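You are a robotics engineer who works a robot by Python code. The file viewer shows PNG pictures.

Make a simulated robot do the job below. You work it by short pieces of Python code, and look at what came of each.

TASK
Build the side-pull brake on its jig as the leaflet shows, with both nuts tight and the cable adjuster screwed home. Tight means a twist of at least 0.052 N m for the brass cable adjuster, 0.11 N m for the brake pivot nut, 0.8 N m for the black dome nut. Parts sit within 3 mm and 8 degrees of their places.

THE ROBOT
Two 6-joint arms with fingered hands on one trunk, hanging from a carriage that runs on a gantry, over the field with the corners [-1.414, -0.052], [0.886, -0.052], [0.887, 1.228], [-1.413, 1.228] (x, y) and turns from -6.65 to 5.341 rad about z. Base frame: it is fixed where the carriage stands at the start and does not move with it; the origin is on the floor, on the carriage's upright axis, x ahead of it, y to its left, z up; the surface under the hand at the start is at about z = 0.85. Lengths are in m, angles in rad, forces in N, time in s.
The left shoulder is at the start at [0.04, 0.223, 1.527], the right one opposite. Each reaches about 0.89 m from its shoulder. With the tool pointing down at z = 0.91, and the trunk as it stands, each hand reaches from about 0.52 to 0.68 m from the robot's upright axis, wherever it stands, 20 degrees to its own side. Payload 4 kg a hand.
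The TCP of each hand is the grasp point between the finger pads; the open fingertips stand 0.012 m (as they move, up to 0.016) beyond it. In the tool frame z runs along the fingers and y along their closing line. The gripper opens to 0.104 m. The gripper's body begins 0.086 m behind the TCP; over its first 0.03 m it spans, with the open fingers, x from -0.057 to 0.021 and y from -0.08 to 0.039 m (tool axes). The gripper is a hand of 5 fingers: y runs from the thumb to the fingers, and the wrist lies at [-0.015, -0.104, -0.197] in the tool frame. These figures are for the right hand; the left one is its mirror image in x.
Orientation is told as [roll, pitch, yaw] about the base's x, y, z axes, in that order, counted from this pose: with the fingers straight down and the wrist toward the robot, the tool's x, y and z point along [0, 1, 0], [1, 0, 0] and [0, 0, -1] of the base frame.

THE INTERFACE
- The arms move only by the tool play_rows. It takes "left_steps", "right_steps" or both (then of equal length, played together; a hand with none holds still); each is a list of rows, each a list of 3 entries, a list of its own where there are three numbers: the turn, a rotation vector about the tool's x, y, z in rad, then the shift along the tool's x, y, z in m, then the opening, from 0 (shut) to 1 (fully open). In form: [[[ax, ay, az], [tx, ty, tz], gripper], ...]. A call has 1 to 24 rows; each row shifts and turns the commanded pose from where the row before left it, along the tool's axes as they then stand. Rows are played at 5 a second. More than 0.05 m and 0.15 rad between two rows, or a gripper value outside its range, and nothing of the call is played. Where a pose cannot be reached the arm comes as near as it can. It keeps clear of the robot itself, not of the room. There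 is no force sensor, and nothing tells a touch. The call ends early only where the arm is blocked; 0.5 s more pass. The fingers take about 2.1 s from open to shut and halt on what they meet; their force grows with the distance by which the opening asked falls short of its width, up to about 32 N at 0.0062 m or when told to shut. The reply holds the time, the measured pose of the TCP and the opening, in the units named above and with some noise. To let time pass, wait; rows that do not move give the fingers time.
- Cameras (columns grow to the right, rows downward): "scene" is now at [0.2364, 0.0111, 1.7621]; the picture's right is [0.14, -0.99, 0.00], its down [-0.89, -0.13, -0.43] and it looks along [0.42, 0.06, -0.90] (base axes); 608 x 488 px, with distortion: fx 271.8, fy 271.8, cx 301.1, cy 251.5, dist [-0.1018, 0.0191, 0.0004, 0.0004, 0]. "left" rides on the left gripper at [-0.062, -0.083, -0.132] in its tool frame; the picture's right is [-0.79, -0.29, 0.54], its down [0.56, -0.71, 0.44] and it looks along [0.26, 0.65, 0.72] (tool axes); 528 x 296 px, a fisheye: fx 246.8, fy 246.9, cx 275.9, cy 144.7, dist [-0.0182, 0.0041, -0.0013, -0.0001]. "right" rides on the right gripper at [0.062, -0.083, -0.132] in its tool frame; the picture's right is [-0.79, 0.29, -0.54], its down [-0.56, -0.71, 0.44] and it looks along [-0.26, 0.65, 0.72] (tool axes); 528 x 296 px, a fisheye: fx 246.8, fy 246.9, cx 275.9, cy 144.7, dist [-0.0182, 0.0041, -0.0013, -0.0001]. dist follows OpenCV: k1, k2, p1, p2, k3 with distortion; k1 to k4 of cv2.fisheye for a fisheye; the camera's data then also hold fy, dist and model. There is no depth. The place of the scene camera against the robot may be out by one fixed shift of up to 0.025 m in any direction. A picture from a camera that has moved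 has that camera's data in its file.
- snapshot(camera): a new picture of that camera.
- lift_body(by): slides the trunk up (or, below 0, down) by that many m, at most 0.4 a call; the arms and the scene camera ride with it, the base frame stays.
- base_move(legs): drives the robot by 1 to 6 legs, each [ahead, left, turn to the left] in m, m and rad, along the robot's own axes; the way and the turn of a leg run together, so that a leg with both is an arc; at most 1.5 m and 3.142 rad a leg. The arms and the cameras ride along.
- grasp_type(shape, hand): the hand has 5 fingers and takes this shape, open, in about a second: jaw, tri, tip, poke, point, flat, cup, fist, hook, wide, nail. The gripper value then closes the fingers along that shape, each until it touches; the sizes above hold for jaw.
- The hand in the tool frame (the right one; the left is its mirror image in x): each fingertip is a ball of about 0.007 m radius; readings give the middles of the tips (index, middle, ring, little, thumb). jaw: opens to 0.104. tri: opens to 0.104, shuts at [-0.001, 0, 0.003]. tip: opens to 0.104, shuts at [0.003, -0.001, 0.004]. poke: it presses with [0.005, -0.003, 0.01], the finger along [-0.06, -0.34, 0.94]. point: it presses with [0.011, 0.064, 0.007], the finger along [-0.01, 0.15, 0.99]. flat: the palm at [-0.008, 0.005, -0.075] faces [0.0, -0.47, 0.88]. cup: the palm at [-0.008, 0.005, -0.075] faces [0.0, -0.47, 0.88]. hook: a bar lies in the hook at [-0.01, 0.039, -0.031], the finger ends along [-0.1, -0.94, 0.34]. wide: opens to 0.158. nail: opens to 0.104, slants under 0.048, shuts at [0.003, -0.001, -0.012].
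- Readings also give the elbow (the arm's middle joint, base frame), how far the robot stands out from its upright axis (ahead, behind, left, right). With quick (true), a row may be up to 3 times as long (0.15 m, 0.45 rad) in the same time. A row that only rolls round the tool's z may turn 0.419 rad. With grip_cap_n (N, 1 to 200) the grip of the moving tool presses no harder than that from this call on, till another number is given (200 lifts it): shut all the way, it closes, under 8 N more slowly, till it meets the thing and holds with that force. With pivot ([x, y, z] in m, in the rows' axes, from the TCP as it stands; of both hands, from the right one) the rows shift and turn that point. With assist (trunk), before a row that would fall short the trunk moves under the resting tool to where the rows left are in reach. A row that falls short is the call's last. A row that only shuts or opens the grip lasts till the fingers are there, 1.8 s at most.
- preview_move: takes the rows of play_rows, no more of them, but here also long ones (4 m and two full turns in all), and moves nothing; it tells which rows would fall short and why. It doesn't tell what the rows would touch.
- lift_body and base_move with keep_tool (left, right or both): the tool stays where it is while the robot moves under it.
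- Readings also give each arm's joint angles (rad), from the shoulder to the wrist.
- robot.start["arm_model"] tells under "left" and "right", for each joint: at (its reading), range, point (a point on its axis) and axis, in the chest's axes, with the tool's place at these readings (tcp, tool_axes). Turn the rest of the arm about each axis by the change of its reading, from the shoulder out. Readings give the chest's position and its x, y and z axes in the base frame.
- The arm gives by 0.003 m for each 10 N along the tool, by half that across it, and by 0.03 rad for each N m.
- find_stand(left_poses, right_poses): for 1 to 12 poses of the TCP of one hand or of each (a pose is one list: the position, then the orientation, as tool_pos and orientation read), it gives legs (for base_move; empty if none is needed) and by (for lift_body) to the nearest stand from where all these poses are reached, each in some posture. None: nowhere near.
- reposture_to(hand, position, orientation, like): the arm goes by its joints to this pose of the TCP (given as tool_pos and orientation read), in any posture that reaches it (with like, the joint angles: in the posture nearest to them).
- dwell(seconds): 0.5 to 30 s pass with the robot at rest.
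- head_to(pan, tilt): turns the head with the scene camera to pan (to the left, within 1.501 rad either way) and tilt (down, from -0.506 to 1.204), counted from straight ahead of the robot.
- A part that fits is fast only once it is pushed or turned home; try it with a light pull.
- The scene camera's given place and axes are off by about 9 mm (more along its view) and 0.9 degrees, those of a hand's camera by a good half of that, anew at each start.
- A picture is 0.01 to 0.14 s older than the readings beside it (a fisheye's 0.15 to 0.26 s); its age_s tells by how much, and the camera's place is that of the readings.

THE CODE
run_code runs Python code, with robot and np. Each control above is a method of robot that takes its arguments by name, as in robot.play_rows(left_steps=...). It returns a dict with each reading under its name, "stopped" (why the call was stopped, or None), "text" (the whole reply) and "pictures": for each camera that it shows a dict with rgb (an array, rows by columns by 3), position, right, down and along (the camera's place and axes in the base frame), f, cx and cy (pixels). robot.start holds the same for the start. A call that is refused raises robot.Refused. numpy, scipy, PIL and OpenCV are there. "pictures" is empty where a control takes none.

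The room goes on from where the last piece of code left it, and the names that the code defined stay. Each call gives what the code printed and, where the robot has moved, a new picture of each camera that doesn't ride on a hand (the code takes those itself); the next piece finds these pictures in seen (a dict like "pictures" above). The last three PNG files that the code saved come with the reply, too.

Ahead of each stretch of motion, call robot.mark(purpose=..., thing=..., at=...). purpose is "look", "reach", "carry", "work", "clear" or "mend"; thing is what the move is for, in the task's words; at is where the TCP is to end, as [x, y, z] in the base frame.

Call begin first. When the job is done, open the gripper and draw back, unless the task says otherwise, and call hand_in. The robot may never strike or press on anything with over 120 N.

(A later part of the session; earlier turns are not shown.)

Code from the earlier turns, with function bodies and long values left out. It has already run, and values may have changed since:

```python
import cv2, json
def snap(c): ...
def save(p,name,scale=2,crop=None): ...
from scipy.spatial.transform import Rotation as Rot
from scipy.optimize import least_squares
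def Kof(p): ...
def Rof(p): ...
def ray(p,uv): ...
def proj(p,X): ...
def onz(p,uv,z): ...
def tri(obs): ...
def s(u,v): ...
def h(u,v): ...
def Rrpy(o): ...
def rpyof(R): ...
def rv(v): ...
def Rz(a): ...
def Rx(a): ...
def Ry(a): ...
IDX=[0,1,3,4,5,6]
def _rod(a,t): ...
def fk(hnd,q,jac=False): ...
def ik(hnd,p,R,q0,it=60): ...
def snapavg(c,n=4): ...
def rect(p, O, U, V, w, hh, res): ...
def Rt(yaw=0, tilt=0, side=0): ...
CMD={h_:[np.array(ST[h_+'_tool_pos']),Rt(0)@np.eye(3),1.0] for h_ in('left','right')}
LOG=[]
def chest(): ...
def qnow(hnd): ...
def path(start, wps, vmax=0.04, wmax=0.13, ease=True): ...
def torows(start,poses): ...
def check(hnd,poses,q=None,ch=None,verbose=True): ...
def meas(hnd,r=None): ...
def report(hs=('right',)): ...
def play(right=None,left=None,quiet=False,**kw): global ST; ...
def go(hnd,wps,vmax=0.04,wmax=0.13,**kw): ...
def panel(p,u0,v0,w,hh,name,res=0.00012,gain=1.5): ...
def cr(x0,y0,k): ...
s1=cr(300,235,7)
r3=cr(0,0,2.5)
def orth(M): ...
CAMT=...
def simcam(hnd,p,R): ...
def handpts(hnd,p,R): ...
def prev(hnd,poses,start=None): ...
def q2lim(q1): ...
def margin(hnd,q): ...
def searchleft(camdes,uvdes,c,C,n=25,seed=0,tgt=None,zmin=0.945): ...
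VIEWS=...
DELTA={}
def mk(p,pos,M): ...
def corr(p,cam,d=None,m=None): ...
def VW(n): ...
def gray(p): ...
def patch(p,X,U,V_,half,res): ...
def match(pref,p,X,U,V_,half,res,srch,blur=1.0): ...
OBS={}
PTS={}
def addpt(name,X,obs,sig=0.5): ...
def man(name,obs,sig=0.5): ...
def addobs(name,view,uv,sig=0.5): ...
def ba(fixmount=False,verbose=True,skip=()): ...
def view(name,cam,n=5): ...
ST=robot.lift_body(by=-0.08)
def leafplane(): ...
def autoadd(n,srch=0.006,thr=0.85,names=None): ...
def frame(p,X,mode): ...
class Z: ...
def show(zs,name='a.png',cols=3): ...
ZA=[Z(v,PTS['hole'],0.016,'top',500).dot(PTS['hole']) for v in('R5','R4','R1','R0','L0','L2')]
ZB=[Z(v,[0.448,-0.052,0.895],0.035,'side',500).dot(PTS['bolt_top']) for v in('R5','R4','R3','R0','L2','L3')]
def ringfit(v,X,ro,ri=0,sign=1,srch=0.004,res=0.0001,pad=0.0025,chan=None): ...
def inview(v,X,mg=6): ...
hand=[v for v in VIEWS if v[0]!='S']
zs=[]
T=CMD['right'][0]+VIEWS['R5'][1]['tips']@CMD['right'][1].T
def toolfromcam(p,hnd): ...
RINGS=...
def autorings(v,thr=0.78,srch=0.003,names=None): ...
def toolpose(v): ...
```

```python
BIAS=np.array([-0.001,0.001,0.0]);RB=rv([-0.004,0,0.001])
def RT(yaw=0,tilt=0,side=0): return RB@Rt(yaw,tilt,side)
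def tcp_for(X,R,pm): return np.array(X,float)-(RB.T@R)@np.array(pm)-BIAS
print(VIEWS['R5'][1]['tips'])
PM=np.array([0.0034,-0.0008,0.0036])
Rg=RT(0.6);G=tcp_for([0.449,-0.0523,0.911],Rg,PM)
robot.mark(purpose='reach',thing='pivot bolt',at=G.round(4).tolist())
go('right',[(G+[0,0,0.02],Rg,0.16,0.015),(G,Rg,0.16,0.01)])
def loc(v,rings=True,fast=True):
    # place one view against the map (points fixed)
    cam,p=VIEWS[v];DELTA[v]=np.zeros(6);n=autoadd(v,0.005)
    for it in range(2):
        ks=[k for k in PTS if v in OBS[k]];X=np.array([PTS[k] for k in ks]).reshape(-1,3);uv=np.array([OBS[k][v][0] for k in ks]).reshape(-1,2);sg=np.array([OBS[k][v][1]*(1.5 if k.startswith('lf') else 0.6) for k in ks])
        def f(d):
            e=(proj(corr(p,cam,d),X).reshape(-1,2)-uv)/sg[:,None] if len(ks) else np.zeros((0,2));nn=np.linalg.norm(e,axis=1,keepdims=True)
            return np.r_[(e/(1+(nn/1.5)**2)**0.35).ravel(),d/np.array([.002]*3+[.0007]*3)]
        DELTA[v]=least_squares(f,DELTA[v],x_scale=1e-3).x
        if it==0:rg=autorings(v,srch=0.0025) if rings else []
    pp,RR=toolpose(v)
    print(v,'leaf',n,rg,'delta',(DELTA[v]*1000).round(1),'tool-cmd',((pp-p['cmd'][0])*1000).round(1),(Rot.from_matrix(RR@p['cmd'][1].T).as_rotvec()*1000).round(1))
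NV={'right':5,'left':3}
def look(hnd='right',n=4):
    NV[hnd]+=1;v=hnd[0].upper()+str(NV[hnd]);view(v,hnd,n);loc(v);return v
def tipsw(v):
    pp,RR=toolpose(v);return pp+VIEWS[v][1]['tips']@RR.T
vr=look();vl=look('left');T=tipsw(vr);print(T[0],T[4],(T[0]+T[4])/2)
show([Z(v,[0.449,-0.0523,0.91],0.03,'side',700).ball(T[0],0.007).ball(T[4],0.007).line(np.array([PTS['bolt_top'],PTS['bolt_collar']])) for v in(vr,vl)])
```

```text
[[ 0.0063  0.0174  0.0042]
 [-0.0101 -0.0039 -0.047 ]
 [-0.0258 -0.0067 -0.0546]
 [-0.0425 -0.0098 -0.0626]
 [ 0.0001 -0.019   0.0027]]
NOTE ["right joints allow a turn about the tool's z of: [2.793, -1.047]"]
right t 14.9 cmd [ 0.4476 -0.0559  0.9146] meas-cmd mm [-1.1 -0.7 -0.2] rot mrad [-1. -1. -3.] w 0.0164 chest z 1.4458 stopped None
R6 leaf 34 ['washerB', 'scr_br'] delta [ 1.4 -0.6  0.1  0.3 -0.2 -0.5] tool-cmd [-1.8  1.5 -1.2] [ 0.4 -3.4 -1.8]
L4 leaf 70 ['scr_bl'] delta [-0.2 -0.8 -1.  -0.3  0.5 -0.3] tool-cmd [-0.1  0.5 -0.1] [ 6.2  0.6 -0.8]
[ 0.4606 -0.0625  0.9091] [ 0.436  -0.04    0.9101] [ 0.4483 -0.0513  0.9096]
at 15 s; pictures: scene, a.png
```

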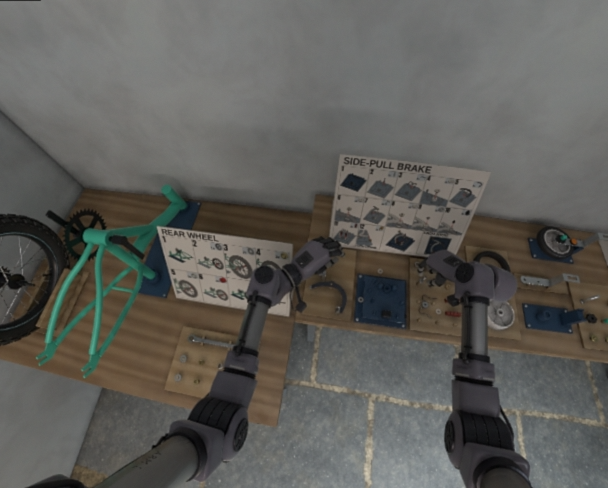

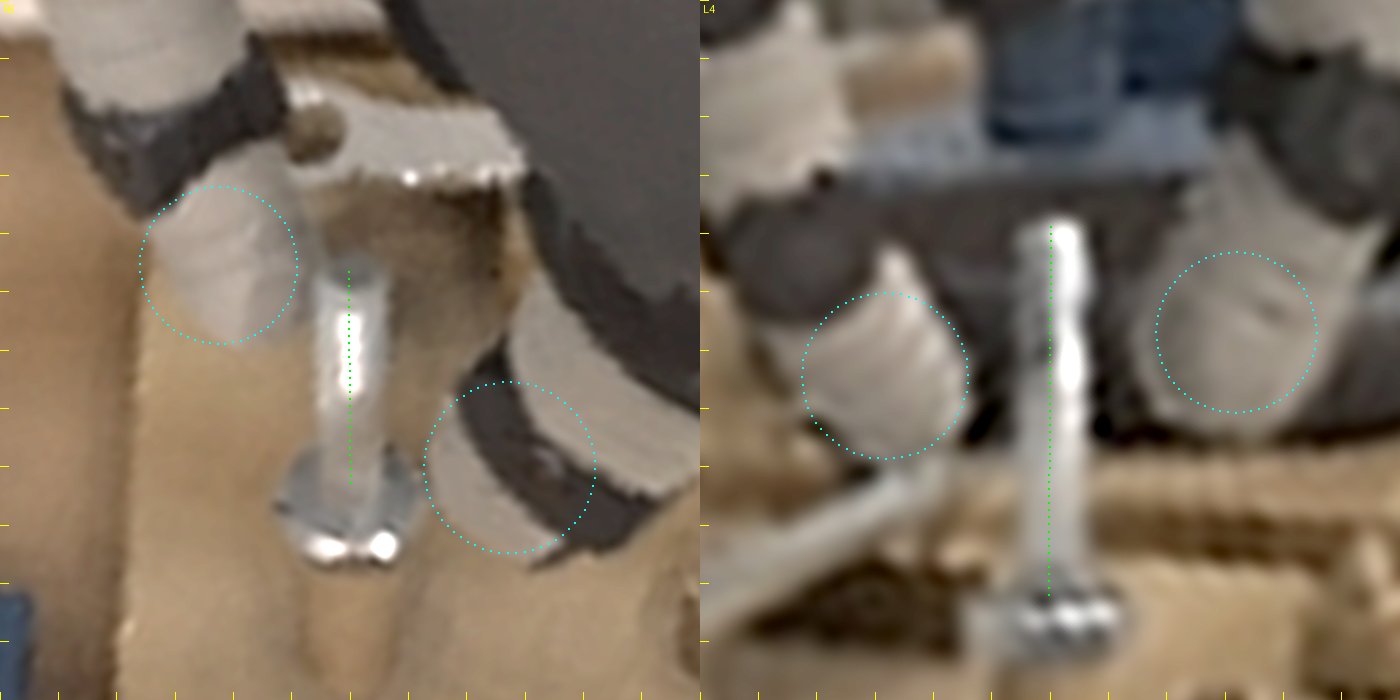

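```python
G=G+[0.0004,-0.0005,0.0]
go('right',[(G,Rg,0.11),(G,Rg,0.0)],grip_cap_n=14)
print(ST['right_fingertips'])
vr=look();T=tipsw(vr)
za=[Z(v,[0.449,-0.0523,0.90],0.03,'side',500).ball(T[0],0.007).ball(T[4],0.007).line(np.array([PTS['bolt_top'],PTS['bolt_collar']])) for v in(vr,look('left'))]
show(za)
```

```text
NOTE ["right joints allow a turn about the tool's z of: [2.793, -1.047]"]
right t 16.4 cmd [ 0.448  -0.0564  0.9146] meas-cmd mm [-1.2 -0.4 -0.3] rot mrad [-3. -1. -1.] w 0.0014 chest z 1.4458 stopped None
[[0.0052, 0.0049, 0.0045], [-0.0103, -0.0034, -0.0485], [-0.0254, -0.0068, -0.056], [-0.0425, -0.0098, -0.0626], [-0.0002, -0.0074, 0.0024]]
R7 leaf 34 ['washerB', 'spring', 'scr_br', 'scr_fr'] delta [-0.7 -0.4 -0.8  0.4 -1.2 -0. ] tool-cmd [-1.9  0.5 -0.6] [-2.2 -3.2 -3.2]
L5 leaf 72 ['scr_bl'] delta [-0.5 -0.6 -1.1 -0.5  0.1  0. ] tool-cmd [-0.1  0.   0.2] [ 5.9  0.6 -1. ]
at 16 s; pictures: scene, a.png
```

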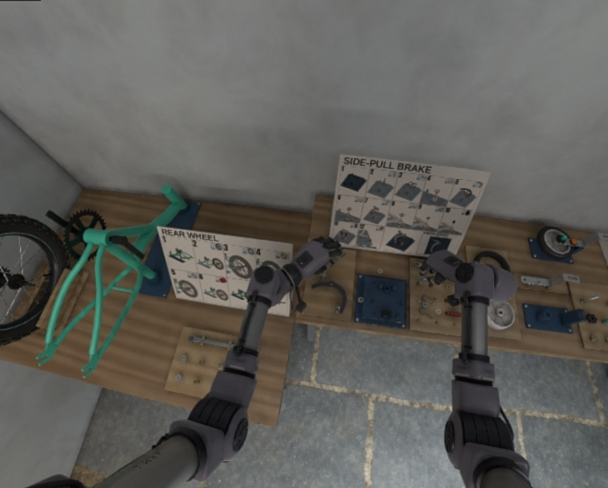

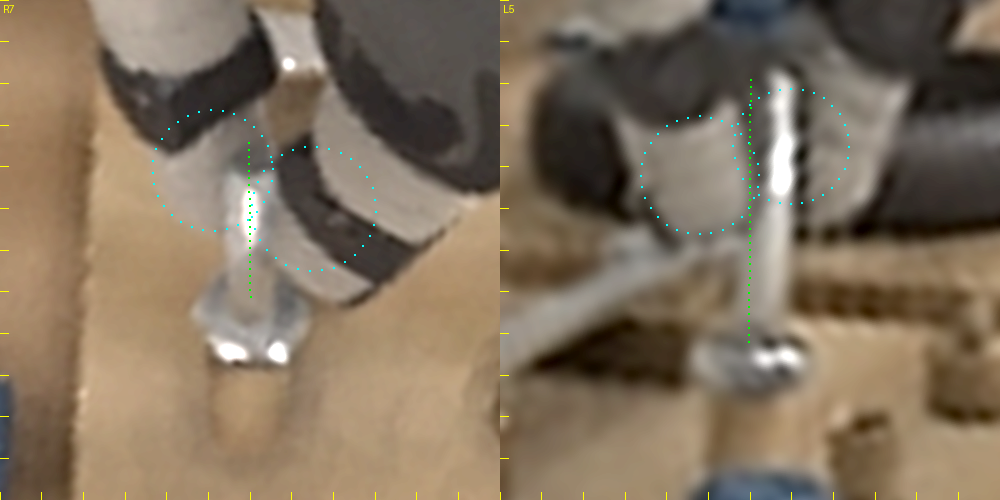

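```python
robot.mark(purpose='mend',thing='pivot bolt',at=(G+[0,0,0.018]).round(4).tolist())
go('right',[(G,Rg,0.17),(G+[0,0,0.018],Rg,0.3,0.009)])
ST=robot.grasp_type(shape='tri',hand='right');CMD['right'][2]=1.0
print(ST['right_fingertips'],ST['right_width'])
vr=look();vl=look('left')
show([Z(v,[0.449,-0.0523,0.90],0.03,'side',600).line(np.array([PTS['bolt_top'],PTS['bolt_collar']])) for v in(vr,vl)])
save(VIEWS[vr][1],'r.png',2.5)
```

```text
NOTE ["right joints allow a turn about the tool's z of: [2.793, -1.222]"]
right t 18.4 cmd [ 0.448  -0.0564  0.9326] meas-cmd mm [-1.2 -0.  -0.2] rot mrad [-2. -3. -3.] w 0.0306 chest z 1.4458 stopped None
[[0.0096, 0.0539, 0.0042], [-0.0097, 0.0518, 0.0035], [-0.0265, -0.0075, -0.0549], [-0.0425, -0.0098, -0.0626], [-0.0006, -0.0594, 0.0023]] 0.0996
R8 leaf 34 ['washerB', 'spring', 'scr_br'] delta [ 0.6 -0.8 -0.7  0.4  0.  -0.5] tool-cmd [-2.   0.7 -0.9] [-0.7 -2.4 -3.1]
L6 leaf 71 ['scr_bl'] delta [-0.6 -0.7 -0.9 -0.4  0.2 -0. ] tool-cmd [-0.1  0.3  0. ] [ 5.9  0.7 -0.8]
at 19 s; pictures: scene, a.png, r.png
```

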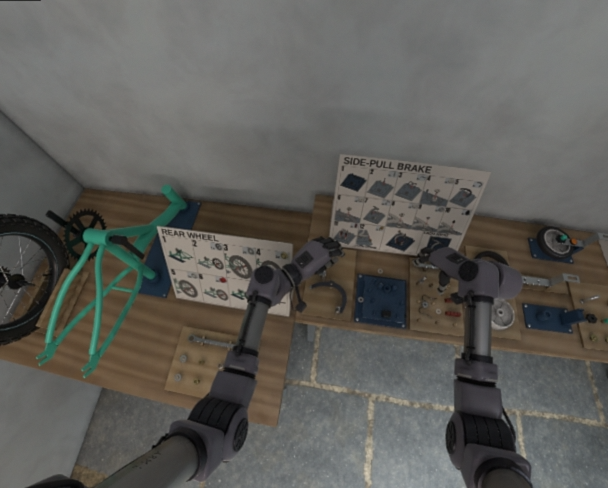

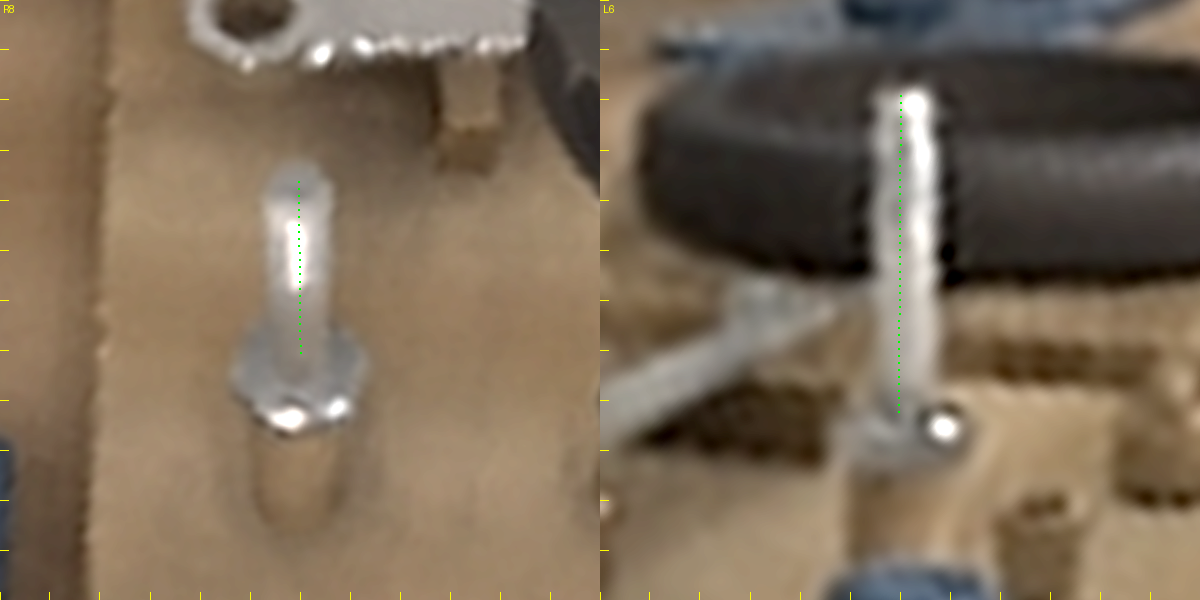

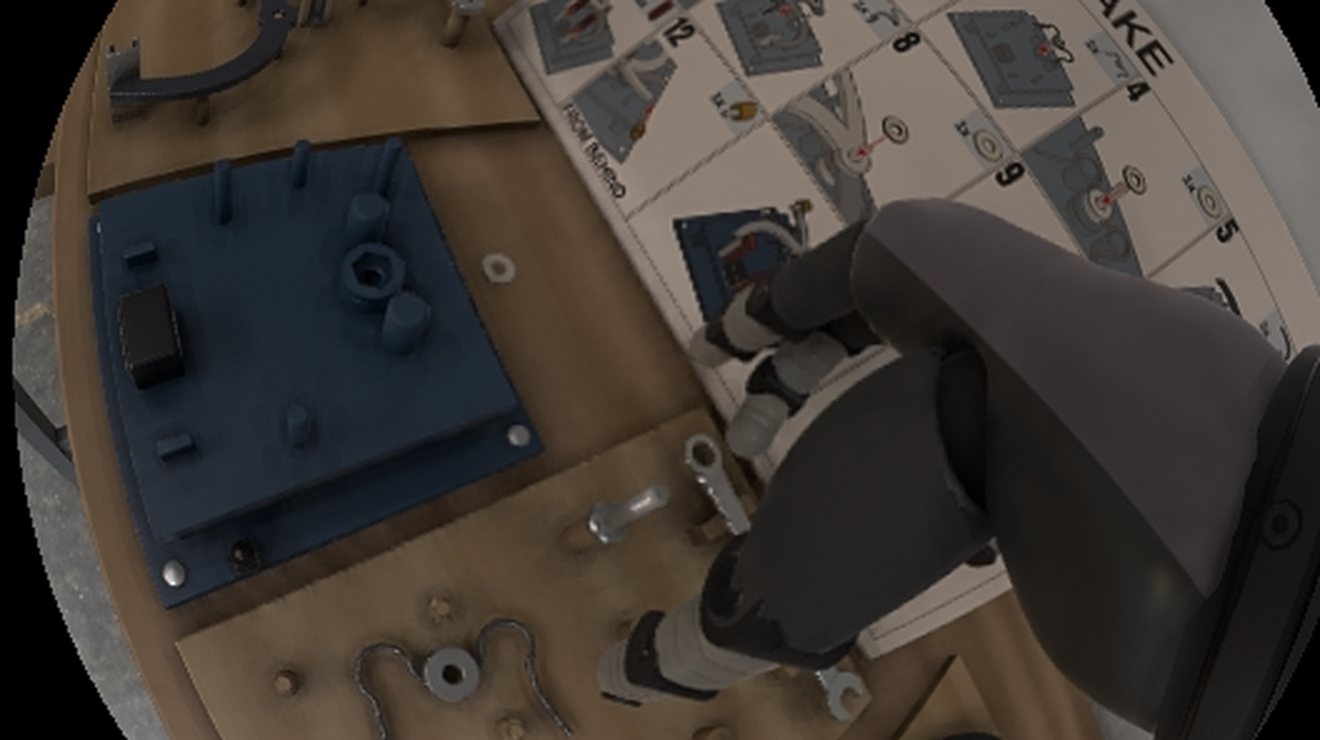

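```python
BIAS=np.array([-0.0019,0.0006,-0.0008])
def tcp_for(X,R,pm): return np.array(X,float)-R@np.array(pm)-BIAS
BX=np.array([0.449,-0.0517,0.910])
G=tcp_for(BX,Rg,[-0.0013,0.0,0.003])
robot.mark(purpose='reach',thing='pivot bolt',at=G.round(4).tolist())
po=path(CMD['right'],[(G,Rg,0.13)],0.004)
po=[(p_,R_,0.13) for p_,R_,g_ in po]+[(G,Rg,0.13)]*3
play(right=po)
print(ST['right_fingertips'])
vr=look();vl=look('left');T=tipsw(vr);pp,RR=toolpose(vr);print('bolt in tool',RR.T@(BX-pp))
zs=[Z(v,BX,0.03,'side',600).ball(T[0],0.007).ball(T[1],0.007).ball(T[4],0.007).line(np.array([PTS['bolt_top'],PTS['bolt_collar']])) for v in(vr,vl)]
zs.append(Z('R8',[0.449,-0.0517,0.8877],0.012,'top',600).circ([0.449,-0.0517,0.8877],0.0072,n=6))
show(zs)
```

```text
NOTE ["right joints allow a turn about the tool's z of: [2.793, -1.222]"]
right t 21.4 cmd [ 0.452  -0.0516  0.9138] meas-cmd mm [-0.2  0.3 -1. ] rot mrad [-2. -3. -3.] w 0.0153 chest z 1.4458 stopped None
[[0.0064, 0.0135, 0.004], [-0.0099, 0.0125, 0.0037], [-0.0265, -0.0075, -0.0549], [-0.0425, -0.0098, -0.0626], [0.0002, -0.0149, 0.0032]]
R9 leaf 36 ['washerB', 'scr_br', 'scr_fr'] delta [ 0.5 -0.2 -0.8  0.3  0.3 -0.7] tool-cmd [-1.7  0.5 -1.3] [ 0.4 -2.4 -2.8]
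L7 leaf 70 ['scr_bl'] delta [-0.6 -0.6 -0.9 -0.4  0.2 -0. ] tool-cmd [-0.2  0.3  0. ] [ 5.9  0.7 -0.7]
bolt in tool [-0.0014 -0.0002  0.0025]
at 21 s; pictures: scene, a.png
```

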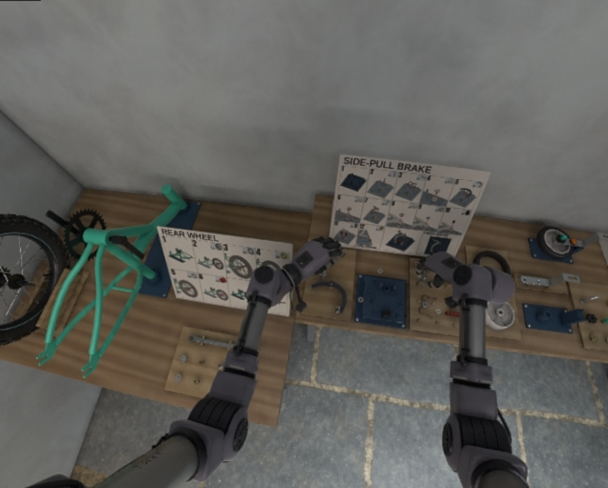

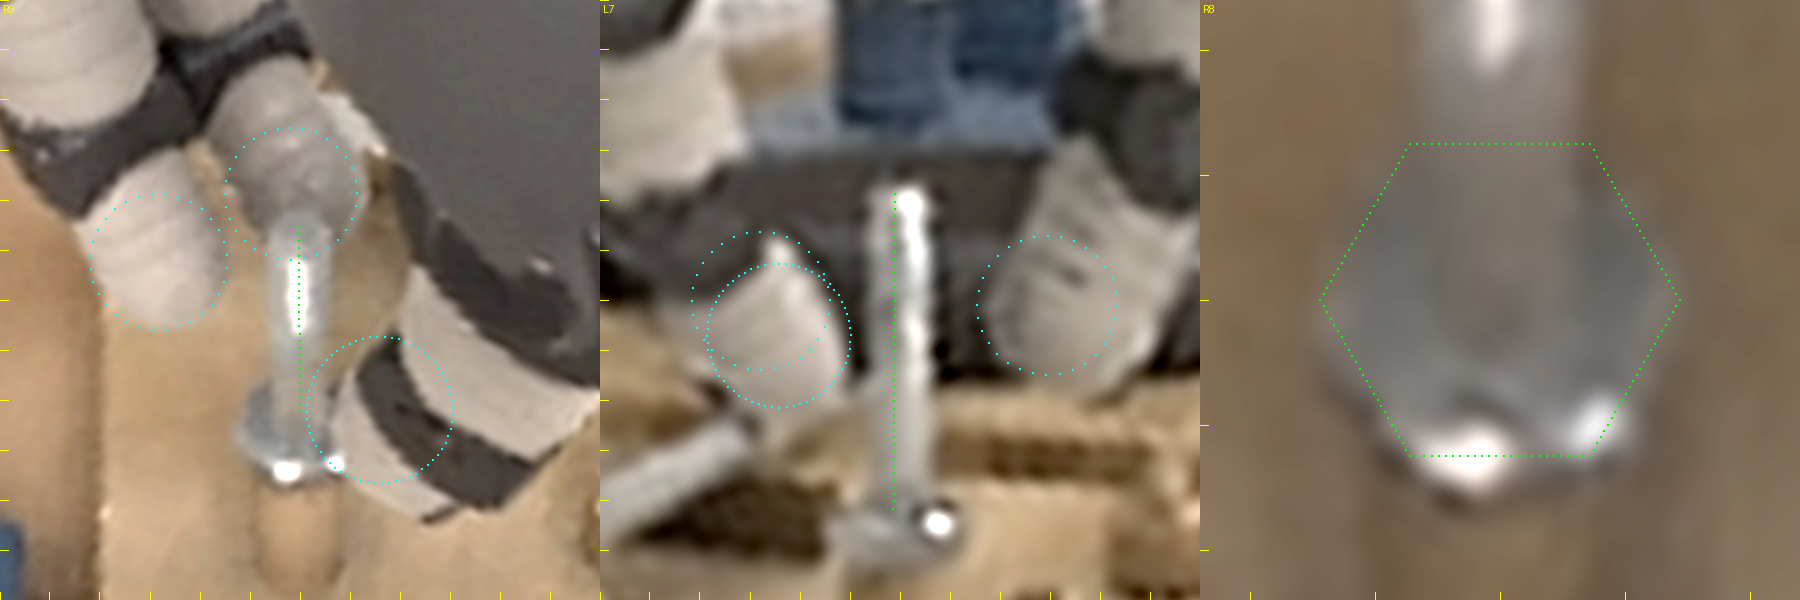

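```python
go('right',[(G,Rg,0.0)],grip_cap_n=7)
print(ST['right_fingertips'])
vr=look();vl=look('left');T=tipsw(vr)
zs=[Z(v,BX-[0,0,0.008],0.03,'side',600).ball(T[0],0.007).ball(T[1],0.007).ball(T[4],0.007).line(np.array([[0.449,-0.0517,0.9207],[0.449,-0.0517,0.8877]])) for v in(vr,vl)]
show(zs)
```

```text
NOTE ["right joints allow a turn about the tool's z of: [2.793, -1.222]"]
right t 22.5 cmd [ 0.452  -0.0516  0.9138] meas-cmd mm [-0.3  0.2 -0.8] rot mrad [-2. -3. -3.] w 0.0001 chest z 1.4458 stopped None
[[0.006, 0.0054, 0.0058], [-0.0097, 0.0034, 0.0033], [-0.0265, -0.0068, -0.0561], [-0.0425, -0.0098, -0.0626], [0.0003, -0.0076, 0.0028]]
R10 leaf 35 ['washerB', 'scr_br', 'scr_fr'] delta [-0.1 -0.3 -0.9  0.4  0.2 -0.6] tool-cmd [-1.7  0.4 -1.1] [-0.  -2.4 -3. ]
L8 leaf 70 ['scr_bl'] delta [-0.7 -0.6 -1.  -0.4  0.1 -0. ] tool-cmd [-0.2  0.2  0. ] [ 5.8  0.8 -0.9]
at 23 s; pictures: scene, a.png
```

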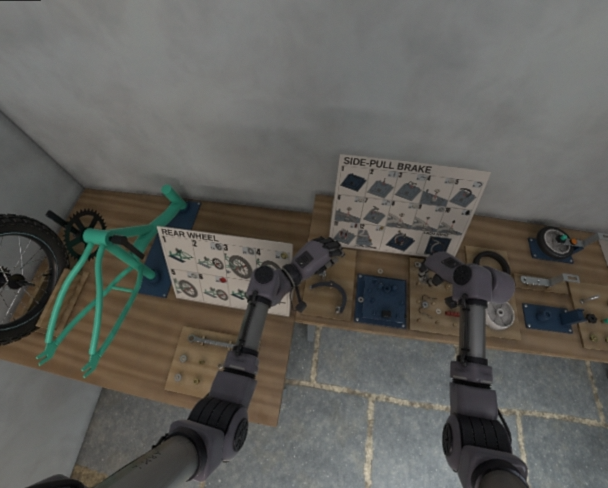

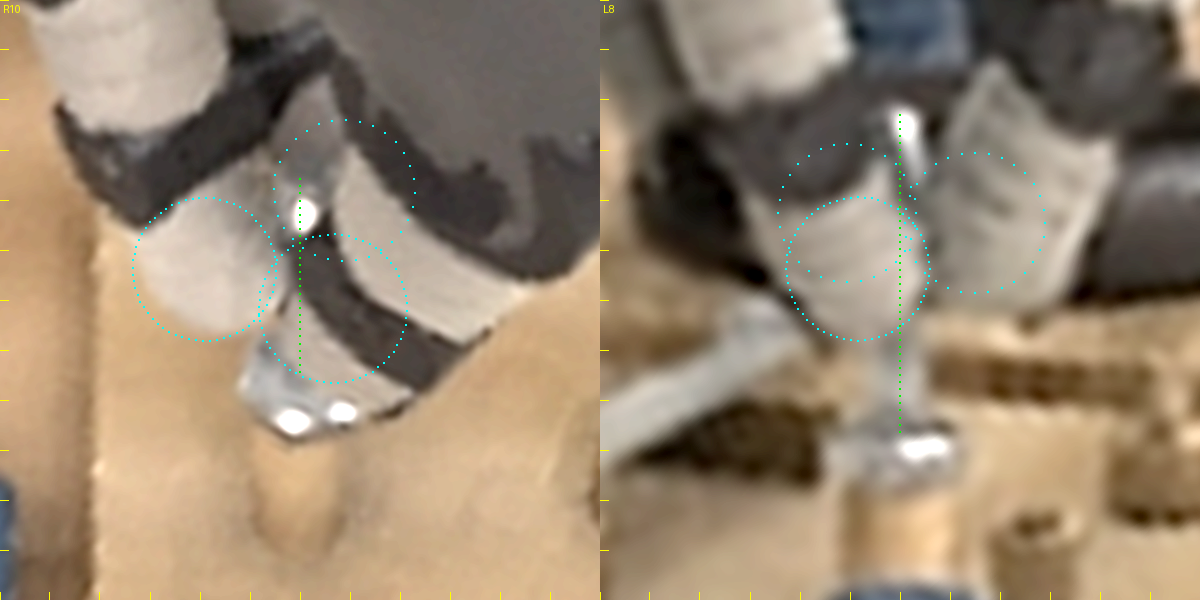

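```python
robot.mark(purpose='carry',thing='pivot bolt',at=[0.558,-0.012,0.914])
go('right',[(G+[0,0,0.016],Rg,0.0,0.006)])
print(ST['right_fingertips'])
vr=look();vl=look('left');T=tipsw(vr)
ax=np.array([[0.449,-0.0517,0.9207],[0.449,-0.0517,0.8877]])+[0,0,0.016]
show([Z(v,BX,0.035,'side',600).line(ax).dot(ax) for v in(vr,vl)])
```

```text
NOTE ["right joints allow a turn about the tool's z of: [2.967, -1.222]"]
right t 23.6 cmd [ 0.452  -0.0516  0.9298] meas-cmd mm [-0.4  0.7 -1.3] rot mrad [-2. -3. -3.] w 0.0001 chest z 1.4458 stopped None
[[0.0062, 0.0027, 0.0031], [-0.0104, -0.001, 0.0032], [-0.0267, -0.0055, -0.0631], [-0.0421, -0.0087, -0.0684], [-0.0004, -0.0047, 0.0017]]
R11 leaf 37 ['washerB', 'spring', 'scr_br'] delta [ 2.8  2.9  1.2 -0.1  0.3 -1.7] tool-cmd [-1.7  1.4 -1.7] [ 1.1 -1.6 -3.4]
L9 leaf 72 ['scr_bl'] delta [-0.5 -0.6 -1.3 -0.6 -0.   0. ] tool-cmd [-0.3  0.2  0.1] [ 6.   0.7 -1.2]
at 24 s; pictures: scene, a.png
```

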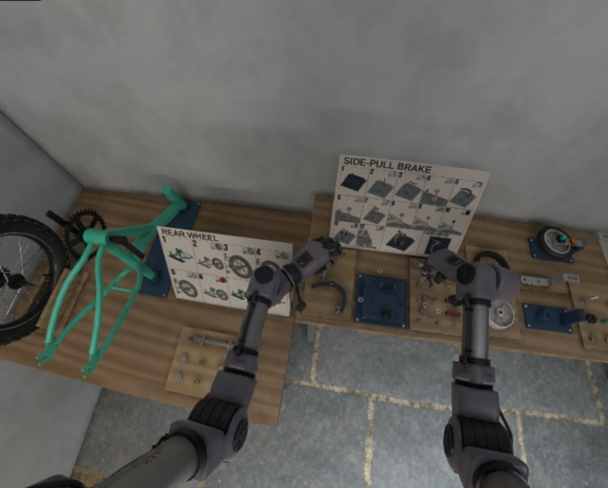

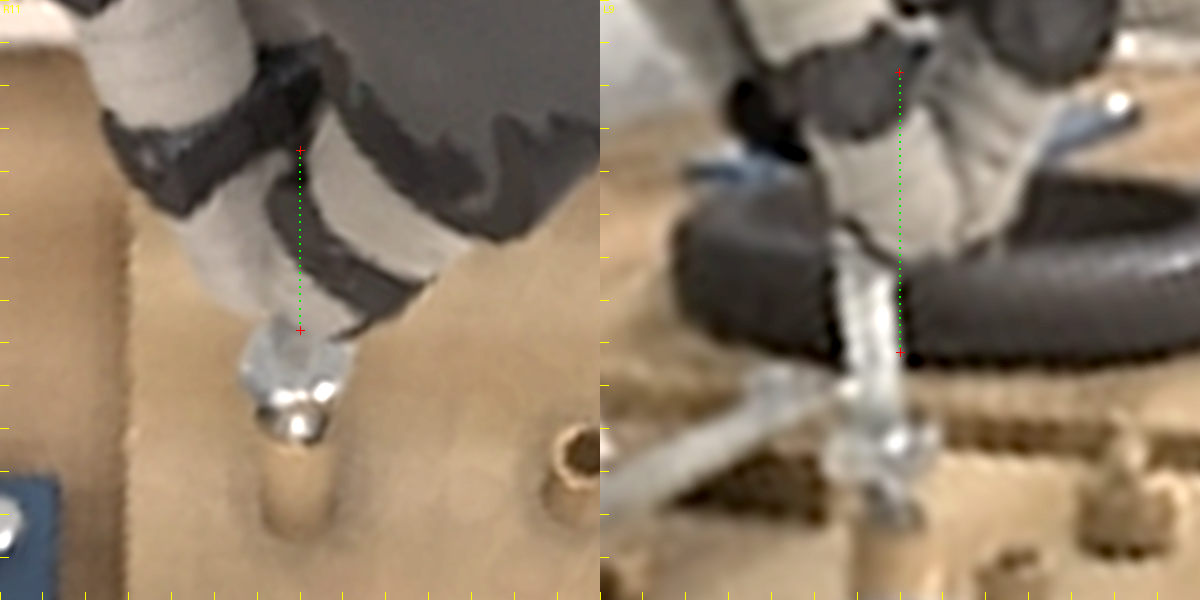

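```python
robot.mark(purpose='mend',thing='pivot bolt',at=(G+[0,0,0.022]).round(4).tolist())
go('right',[(G+[0,0,0.022],Rg,0.0,0.006),(G+[0,0,0.022],Rg,0.13)])
print(ST['right_fingertips'])
vr=look();vl=look('left');T=tipsw(vr)
ax=np.array([[0.449,-0.0517,0.9207],[0.449,-0.0517,0.8877]])
show([Z(v,BX,0.035,'side',600).line(ax).dot(ax) for v in(vr,vl)])
```

```text
NOTE ["right joints allow a turn about the tool's z of: [2.967, -1.222]"]
right t 24.9 cmd [ 0.452  -0.0516  0.9358] meas-cmd mm [-1.6  1.5  0.2] rot mrad [-2. -3. -3.] w 0.0132 chest z 1.4458 stopped None
[[0.0071, 0.0142, 0.0037], [-0.0103, 0.0137, 0.0039], [-0.0256, -0.0071, -0.056], [-0.0422, -0.0101, -0.0619], [0.0004, -0.0156, 0.0032]]
R12 leaf 39 ['washerB', 'spring', 'scr_br', 'scr_fr'] delta [ 1.1 -0.4 -1.7  0.1 -0.7 -1.3] tool-cmd [-1.6  1.5 -1.1] [-0.2 -2.3 -3.4]
L10 leaf 70 ['scr_bl'] delta [-0.5 -0.6 -0.9 -0.4  0.2 -0. ] tool-cmd [-0.2  0.2  0. ] [ 6.   0.8 -0.8]
at 25 s; pictures: scene, a.png
```

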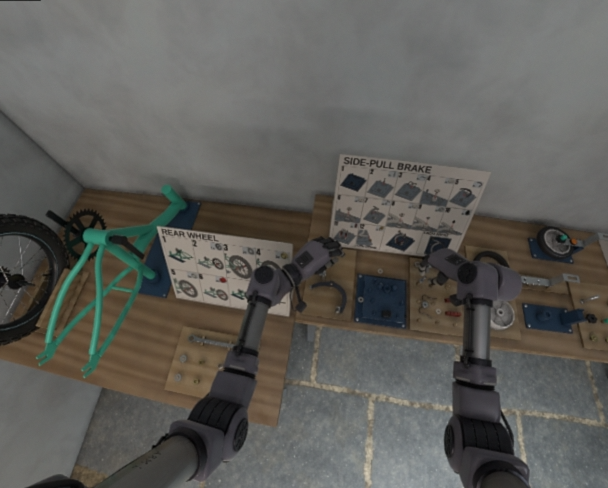

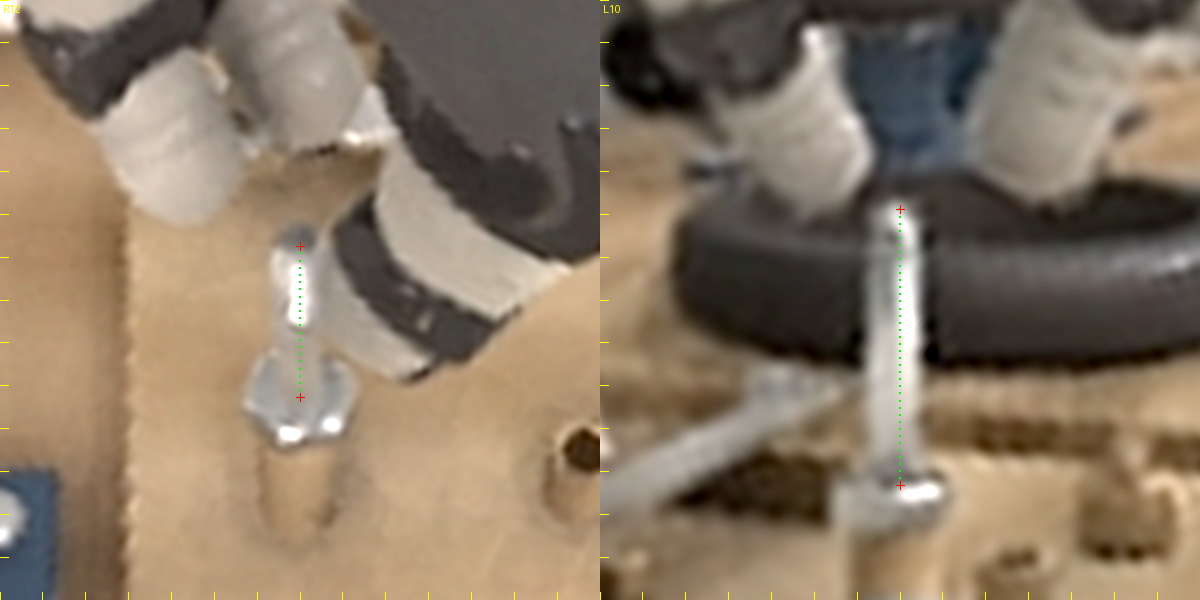

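```python
CX=np.array([0.4491,-0.0523,0.8877])
zs=[Z(vr,CX,0.012,'top',500).circ(CX,0.0072,n=6,a0=np.radians(15)),Z(vl,CX,0.012,'side',500).circ(CX,0.0072,n=6,a0=np.radians(15)).circ(CX-[0,0,0.005],0.0072,n=6,a0=np.radians(15)),Z('L9',CX,0.02,'side',500)]
show(zs,'a.png')
RIM=PTS['rim'].copy()
ZJ=[Z(v,RIM,0.04,m,800).circ(RIM,0.011).circ(RIM,0.0076,n=6) for v,m in((vr,'top'),('R1','top'),('L2','side'),(vl,'side'))]
show(ZJ,'b.png',2)
for yaw in(0,0.1,0.2):
    print(yaw,prev('right',[(np.array([0.557,-0.013,0.94]),RT(yaw),0.1),(np.array([0.557,-0.013,0.90]),RT(yaw),0.1)]))
```

```text
0 right hand would fall short: row 1, 2 (row 1: the arm would meet the robot's body; short by 0.013 m and 0.07 rad; the last pose is in reach with the trunk moved by 0.05 m; with assist the robot looks for a place from which the rows are in reach)
0.1 right hand would fall short: row 1, 2 (row 1: the arm would meet the robot's body; short by 0.007 m and 0.035 rad; the last pose is in reach with the trunk moved by 0.05 m; with assist the robot looks for a place from which the rows are in reach)
0.2 every row is in reach
at 25 s; pictures: scene, a.png, b.png
```

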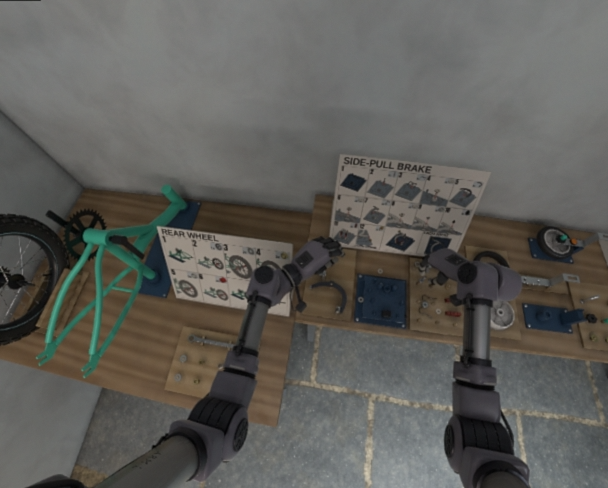

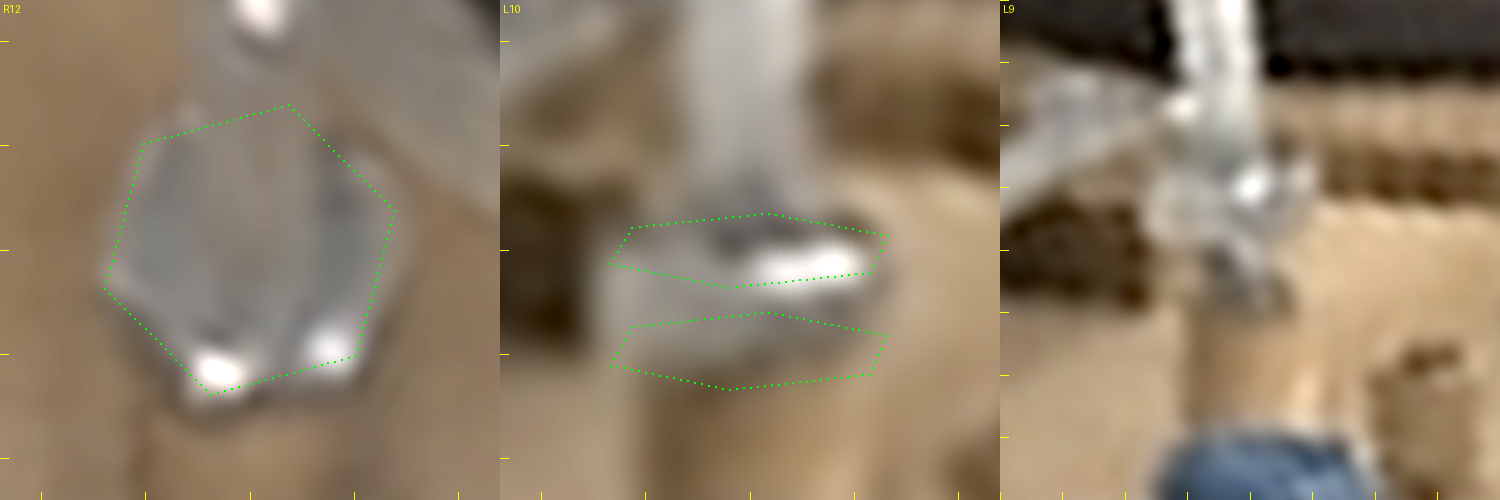

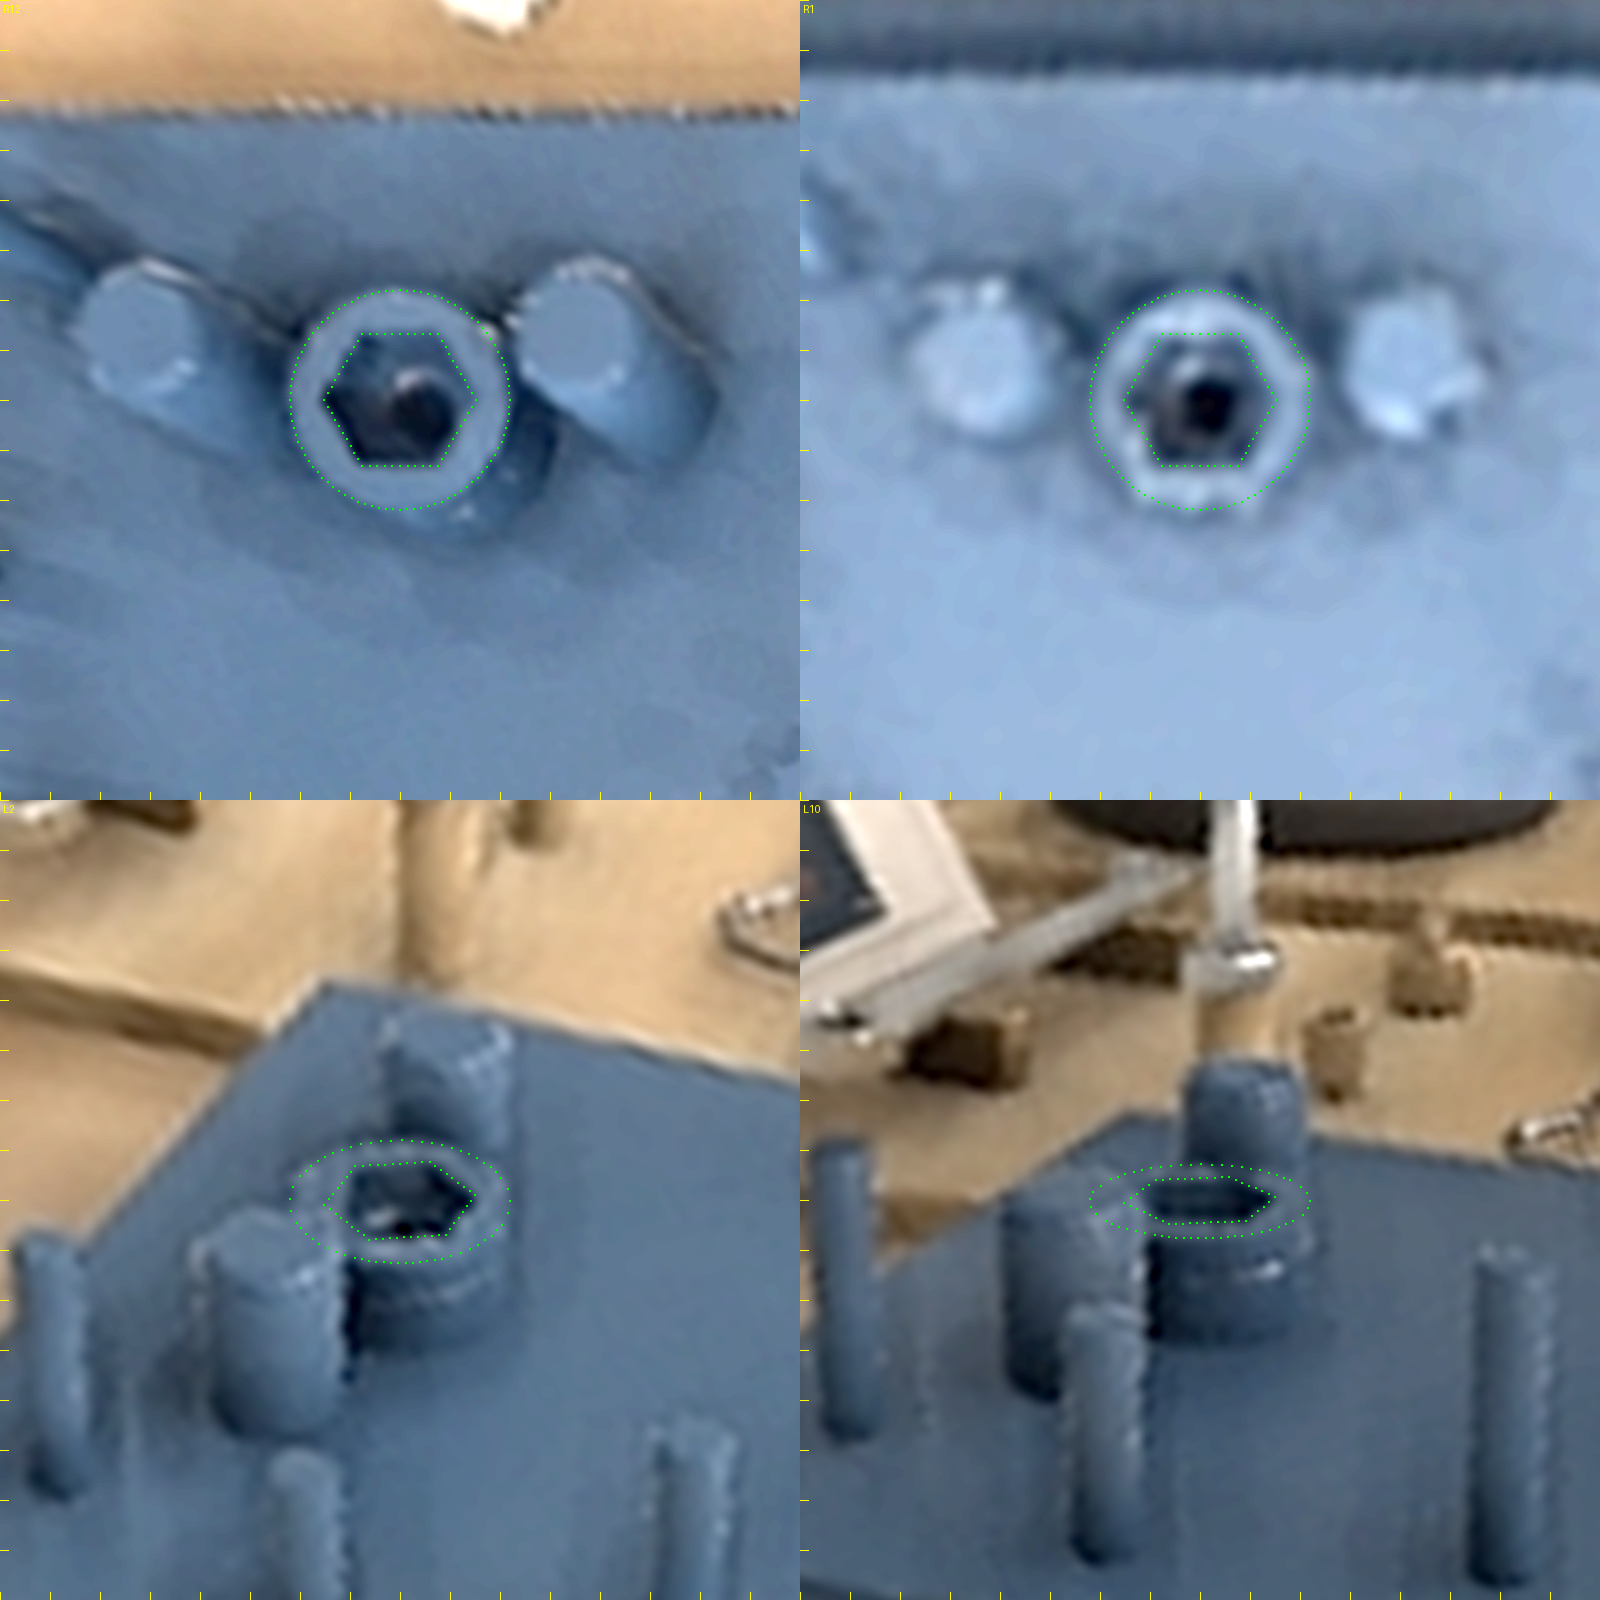

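```python
BIAS=np.array([-0.0017,0.001,-0.0011])
def RT(yaw=0,tilt=0,side=0): return rv([-0.003,0.002,0.003])@Rt(yaw,tilt,side)
def tcp_for(X,R,pm): return np.array(X,float)-R@np.array(pm)-BIAS
Rg=RT(np.radians(74));CM=np.array([0.4491,-0.0523,0.8854])
G=tcp_for(CM,Rg,[-0.0013,0.0,0.0036])
robot.mark(purpose='reach',thing='pivot bolt',at=G.round(4).tolist())
go('right',[(G+[0,0,0.04],RT(1.1),0.19),(G+[0,0,0.02],Rg,0.19,0.012),(G,Rg,0.19,0.008)])
print(ST['right_fingertips'])
vr=look();vl=look('left');T=tipsw(vr);pp,RR=toolpose(vr);print('collar in tool',RR.T@(CM-pp))
zs=[Z(v,CM,0.03,'side',700).ball(T[0],0.007).ball(T[1],0.007).ball(T[4],0.007).circ(CX,0.0072,n=6,a0=np.radians(14)) for v in(vr,vl)]
show(zs)
```

```text
NOTE ["right joints allow a turn about the tool's z of: [3.316, -0.349]"]
right t 27.0 cmd [ 0.4512 -0.052   0.8901] meas-cmd mm [-1.1  1.2 -1.1] rot mrad [ 0. -4. -2.] w 0.0197 chest z 1.4458 stopped None
[[0.0072, 0.0175, 0.0041], [-0.0101, 0.0172, 0.0035], [-0.0256, -0.0071, -0.056], [-0.0422, -0.0101, -0.0619], [0.0001, -0.0179, 0.0028]]
R13 leaf 38 ['washerB', 'spring', 'scr_br', 'scr_fr'] delta [ 1.9  1.1 -0.5  1.2  0.5  0.1] tool-cmd [-1.9  2.4 -0.9] [ 0.4 -4.8 -2.6]
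L11 leaf 70 ['scr_bl'] delta [-0.8 -0.5 -1.  -0.4 -0.  -0.1] tool-cmd [-0.1  0.1  0.1] [ 5.8  1.  -0.9]
collar in tool [-0.0026  0.0006  0.0038]
at 27 s; pictures: scene, a.png
```

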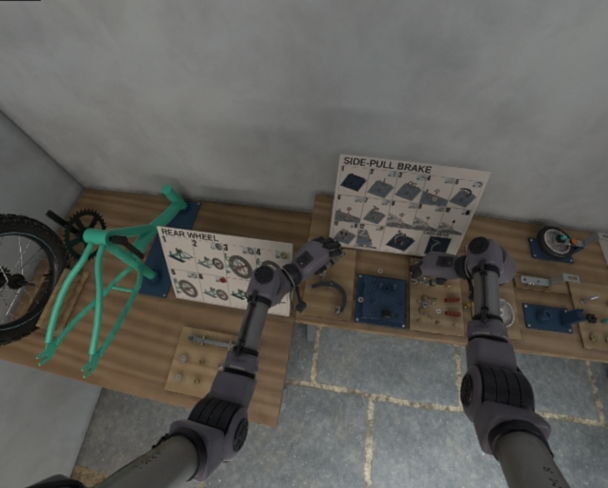

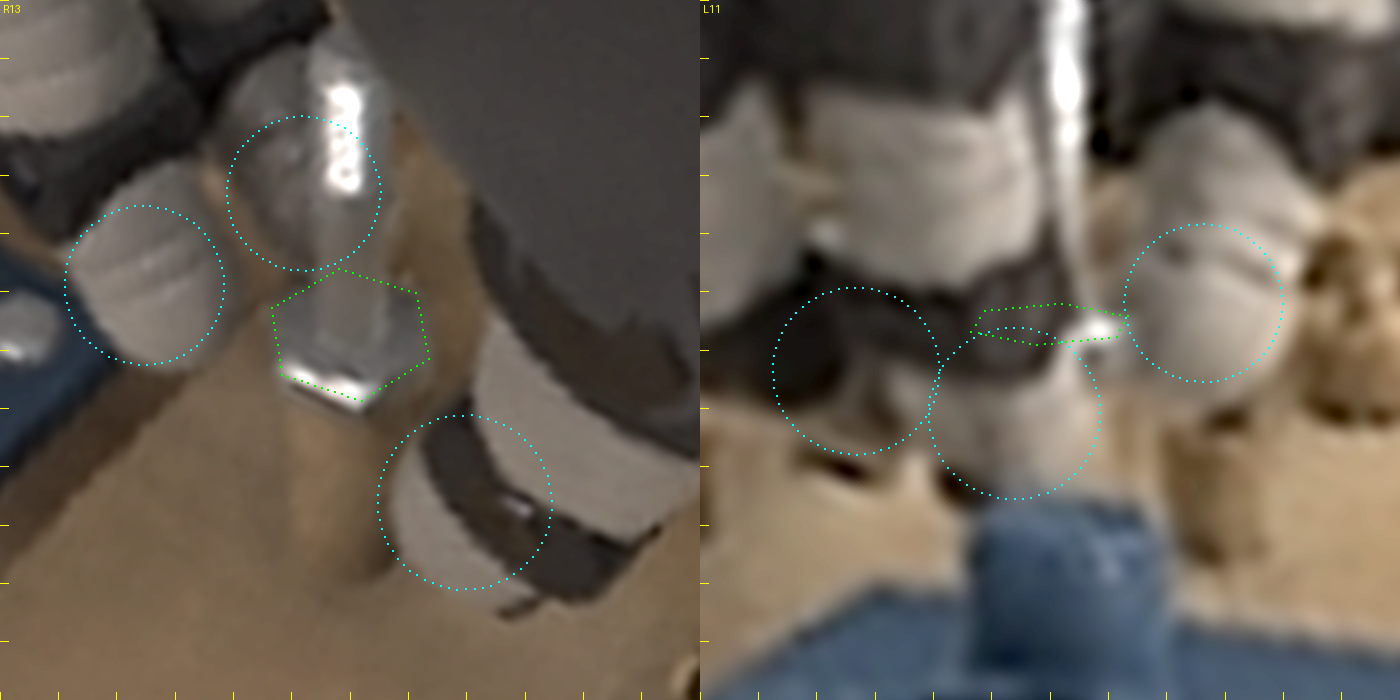

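```python
G=G+Rg@np.array([-0.0012,0.0005,0.0])
go('right',[(G,Rg,0.19),(G,Rg,0.035)],grip_cap_n=8)
print(ST['right_fingertips'])
robot.mark(purpose='carry',thing='pivot bolt',at=[0.558,-0.012,0.91])
go('right',[(G+[0,0,0.014],Rg,0.035,0.005)])
print(ST['right_fingertips'])
vr=look();vl=look('left');T=tipsw(vr)
ax=np.array([[0.4491,-0.0523,0.9207],CX,CX-[0,0,0.03]])+[0,0,0.014]
show([Z(v,CM+[0,0,0.014],0.04,'side',700).line(ax).dot(ax).circ(ax[1],0.0072,n=6,a0=np.radians(14)) for v in(vr,vl)])
```

```text
NOTE ["right joints allow a turn about the tool's z of: [3.316, -0.349]"]
right t 28.5 cmd [ 0.4513 -0.0533  0.8901] meas-cmd mm [-0.5  0.8 -1.5] rot mrad [ 0. -4. -2.] w 0.0079 chest z 1.4458 stopped None
[[0.006, 0.0111, 0.0038], [-0.0096, 0.01, 0.0022], [-0.0265, -0.0065, -0.0616], [-0.0427, -0.0097, -0.0658], [-0.0001, -0.0104, 0.0034]]
NOTE ["right joints allow a turn about the tool's z of: [3.316, -0.349]"]
right t 29.5 cmd [ 0.4513 -0.0533  0.9041] meas-cmd mm [-1.4  1.9 -1.7] rot mrad [-2. -4. -2.] w 0.0075 chest z 1.4458 stopped None
[[0.006, 0.0111, 0.0038], [-0.0096, 0.01, 0.0022], [-0.027, -0.0053, -0.0644], [-0.0428, -0.0075, -0.0699], [-0.0001, -0.0104, 0.0034]]
R14 leaf 37 ['washerB', 'spring', 'scr_br', 'scr_fr'] delta [ 0.1  1.2  0.9  0.5  0.3 -1. ] tool-cmd [-2.   2.5 -1.7] [-0.8 -1.7 -3.3]
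L12 leaf 70 ['scr_bl'] delta [-0.5 -0.6 -1.2 -0.5  0.1 -0. ] tool-cmd [-0.3  0.2  0. ] [ 6.   0.8 -1.1]
at 30 s; pictures: scene, a.png
```

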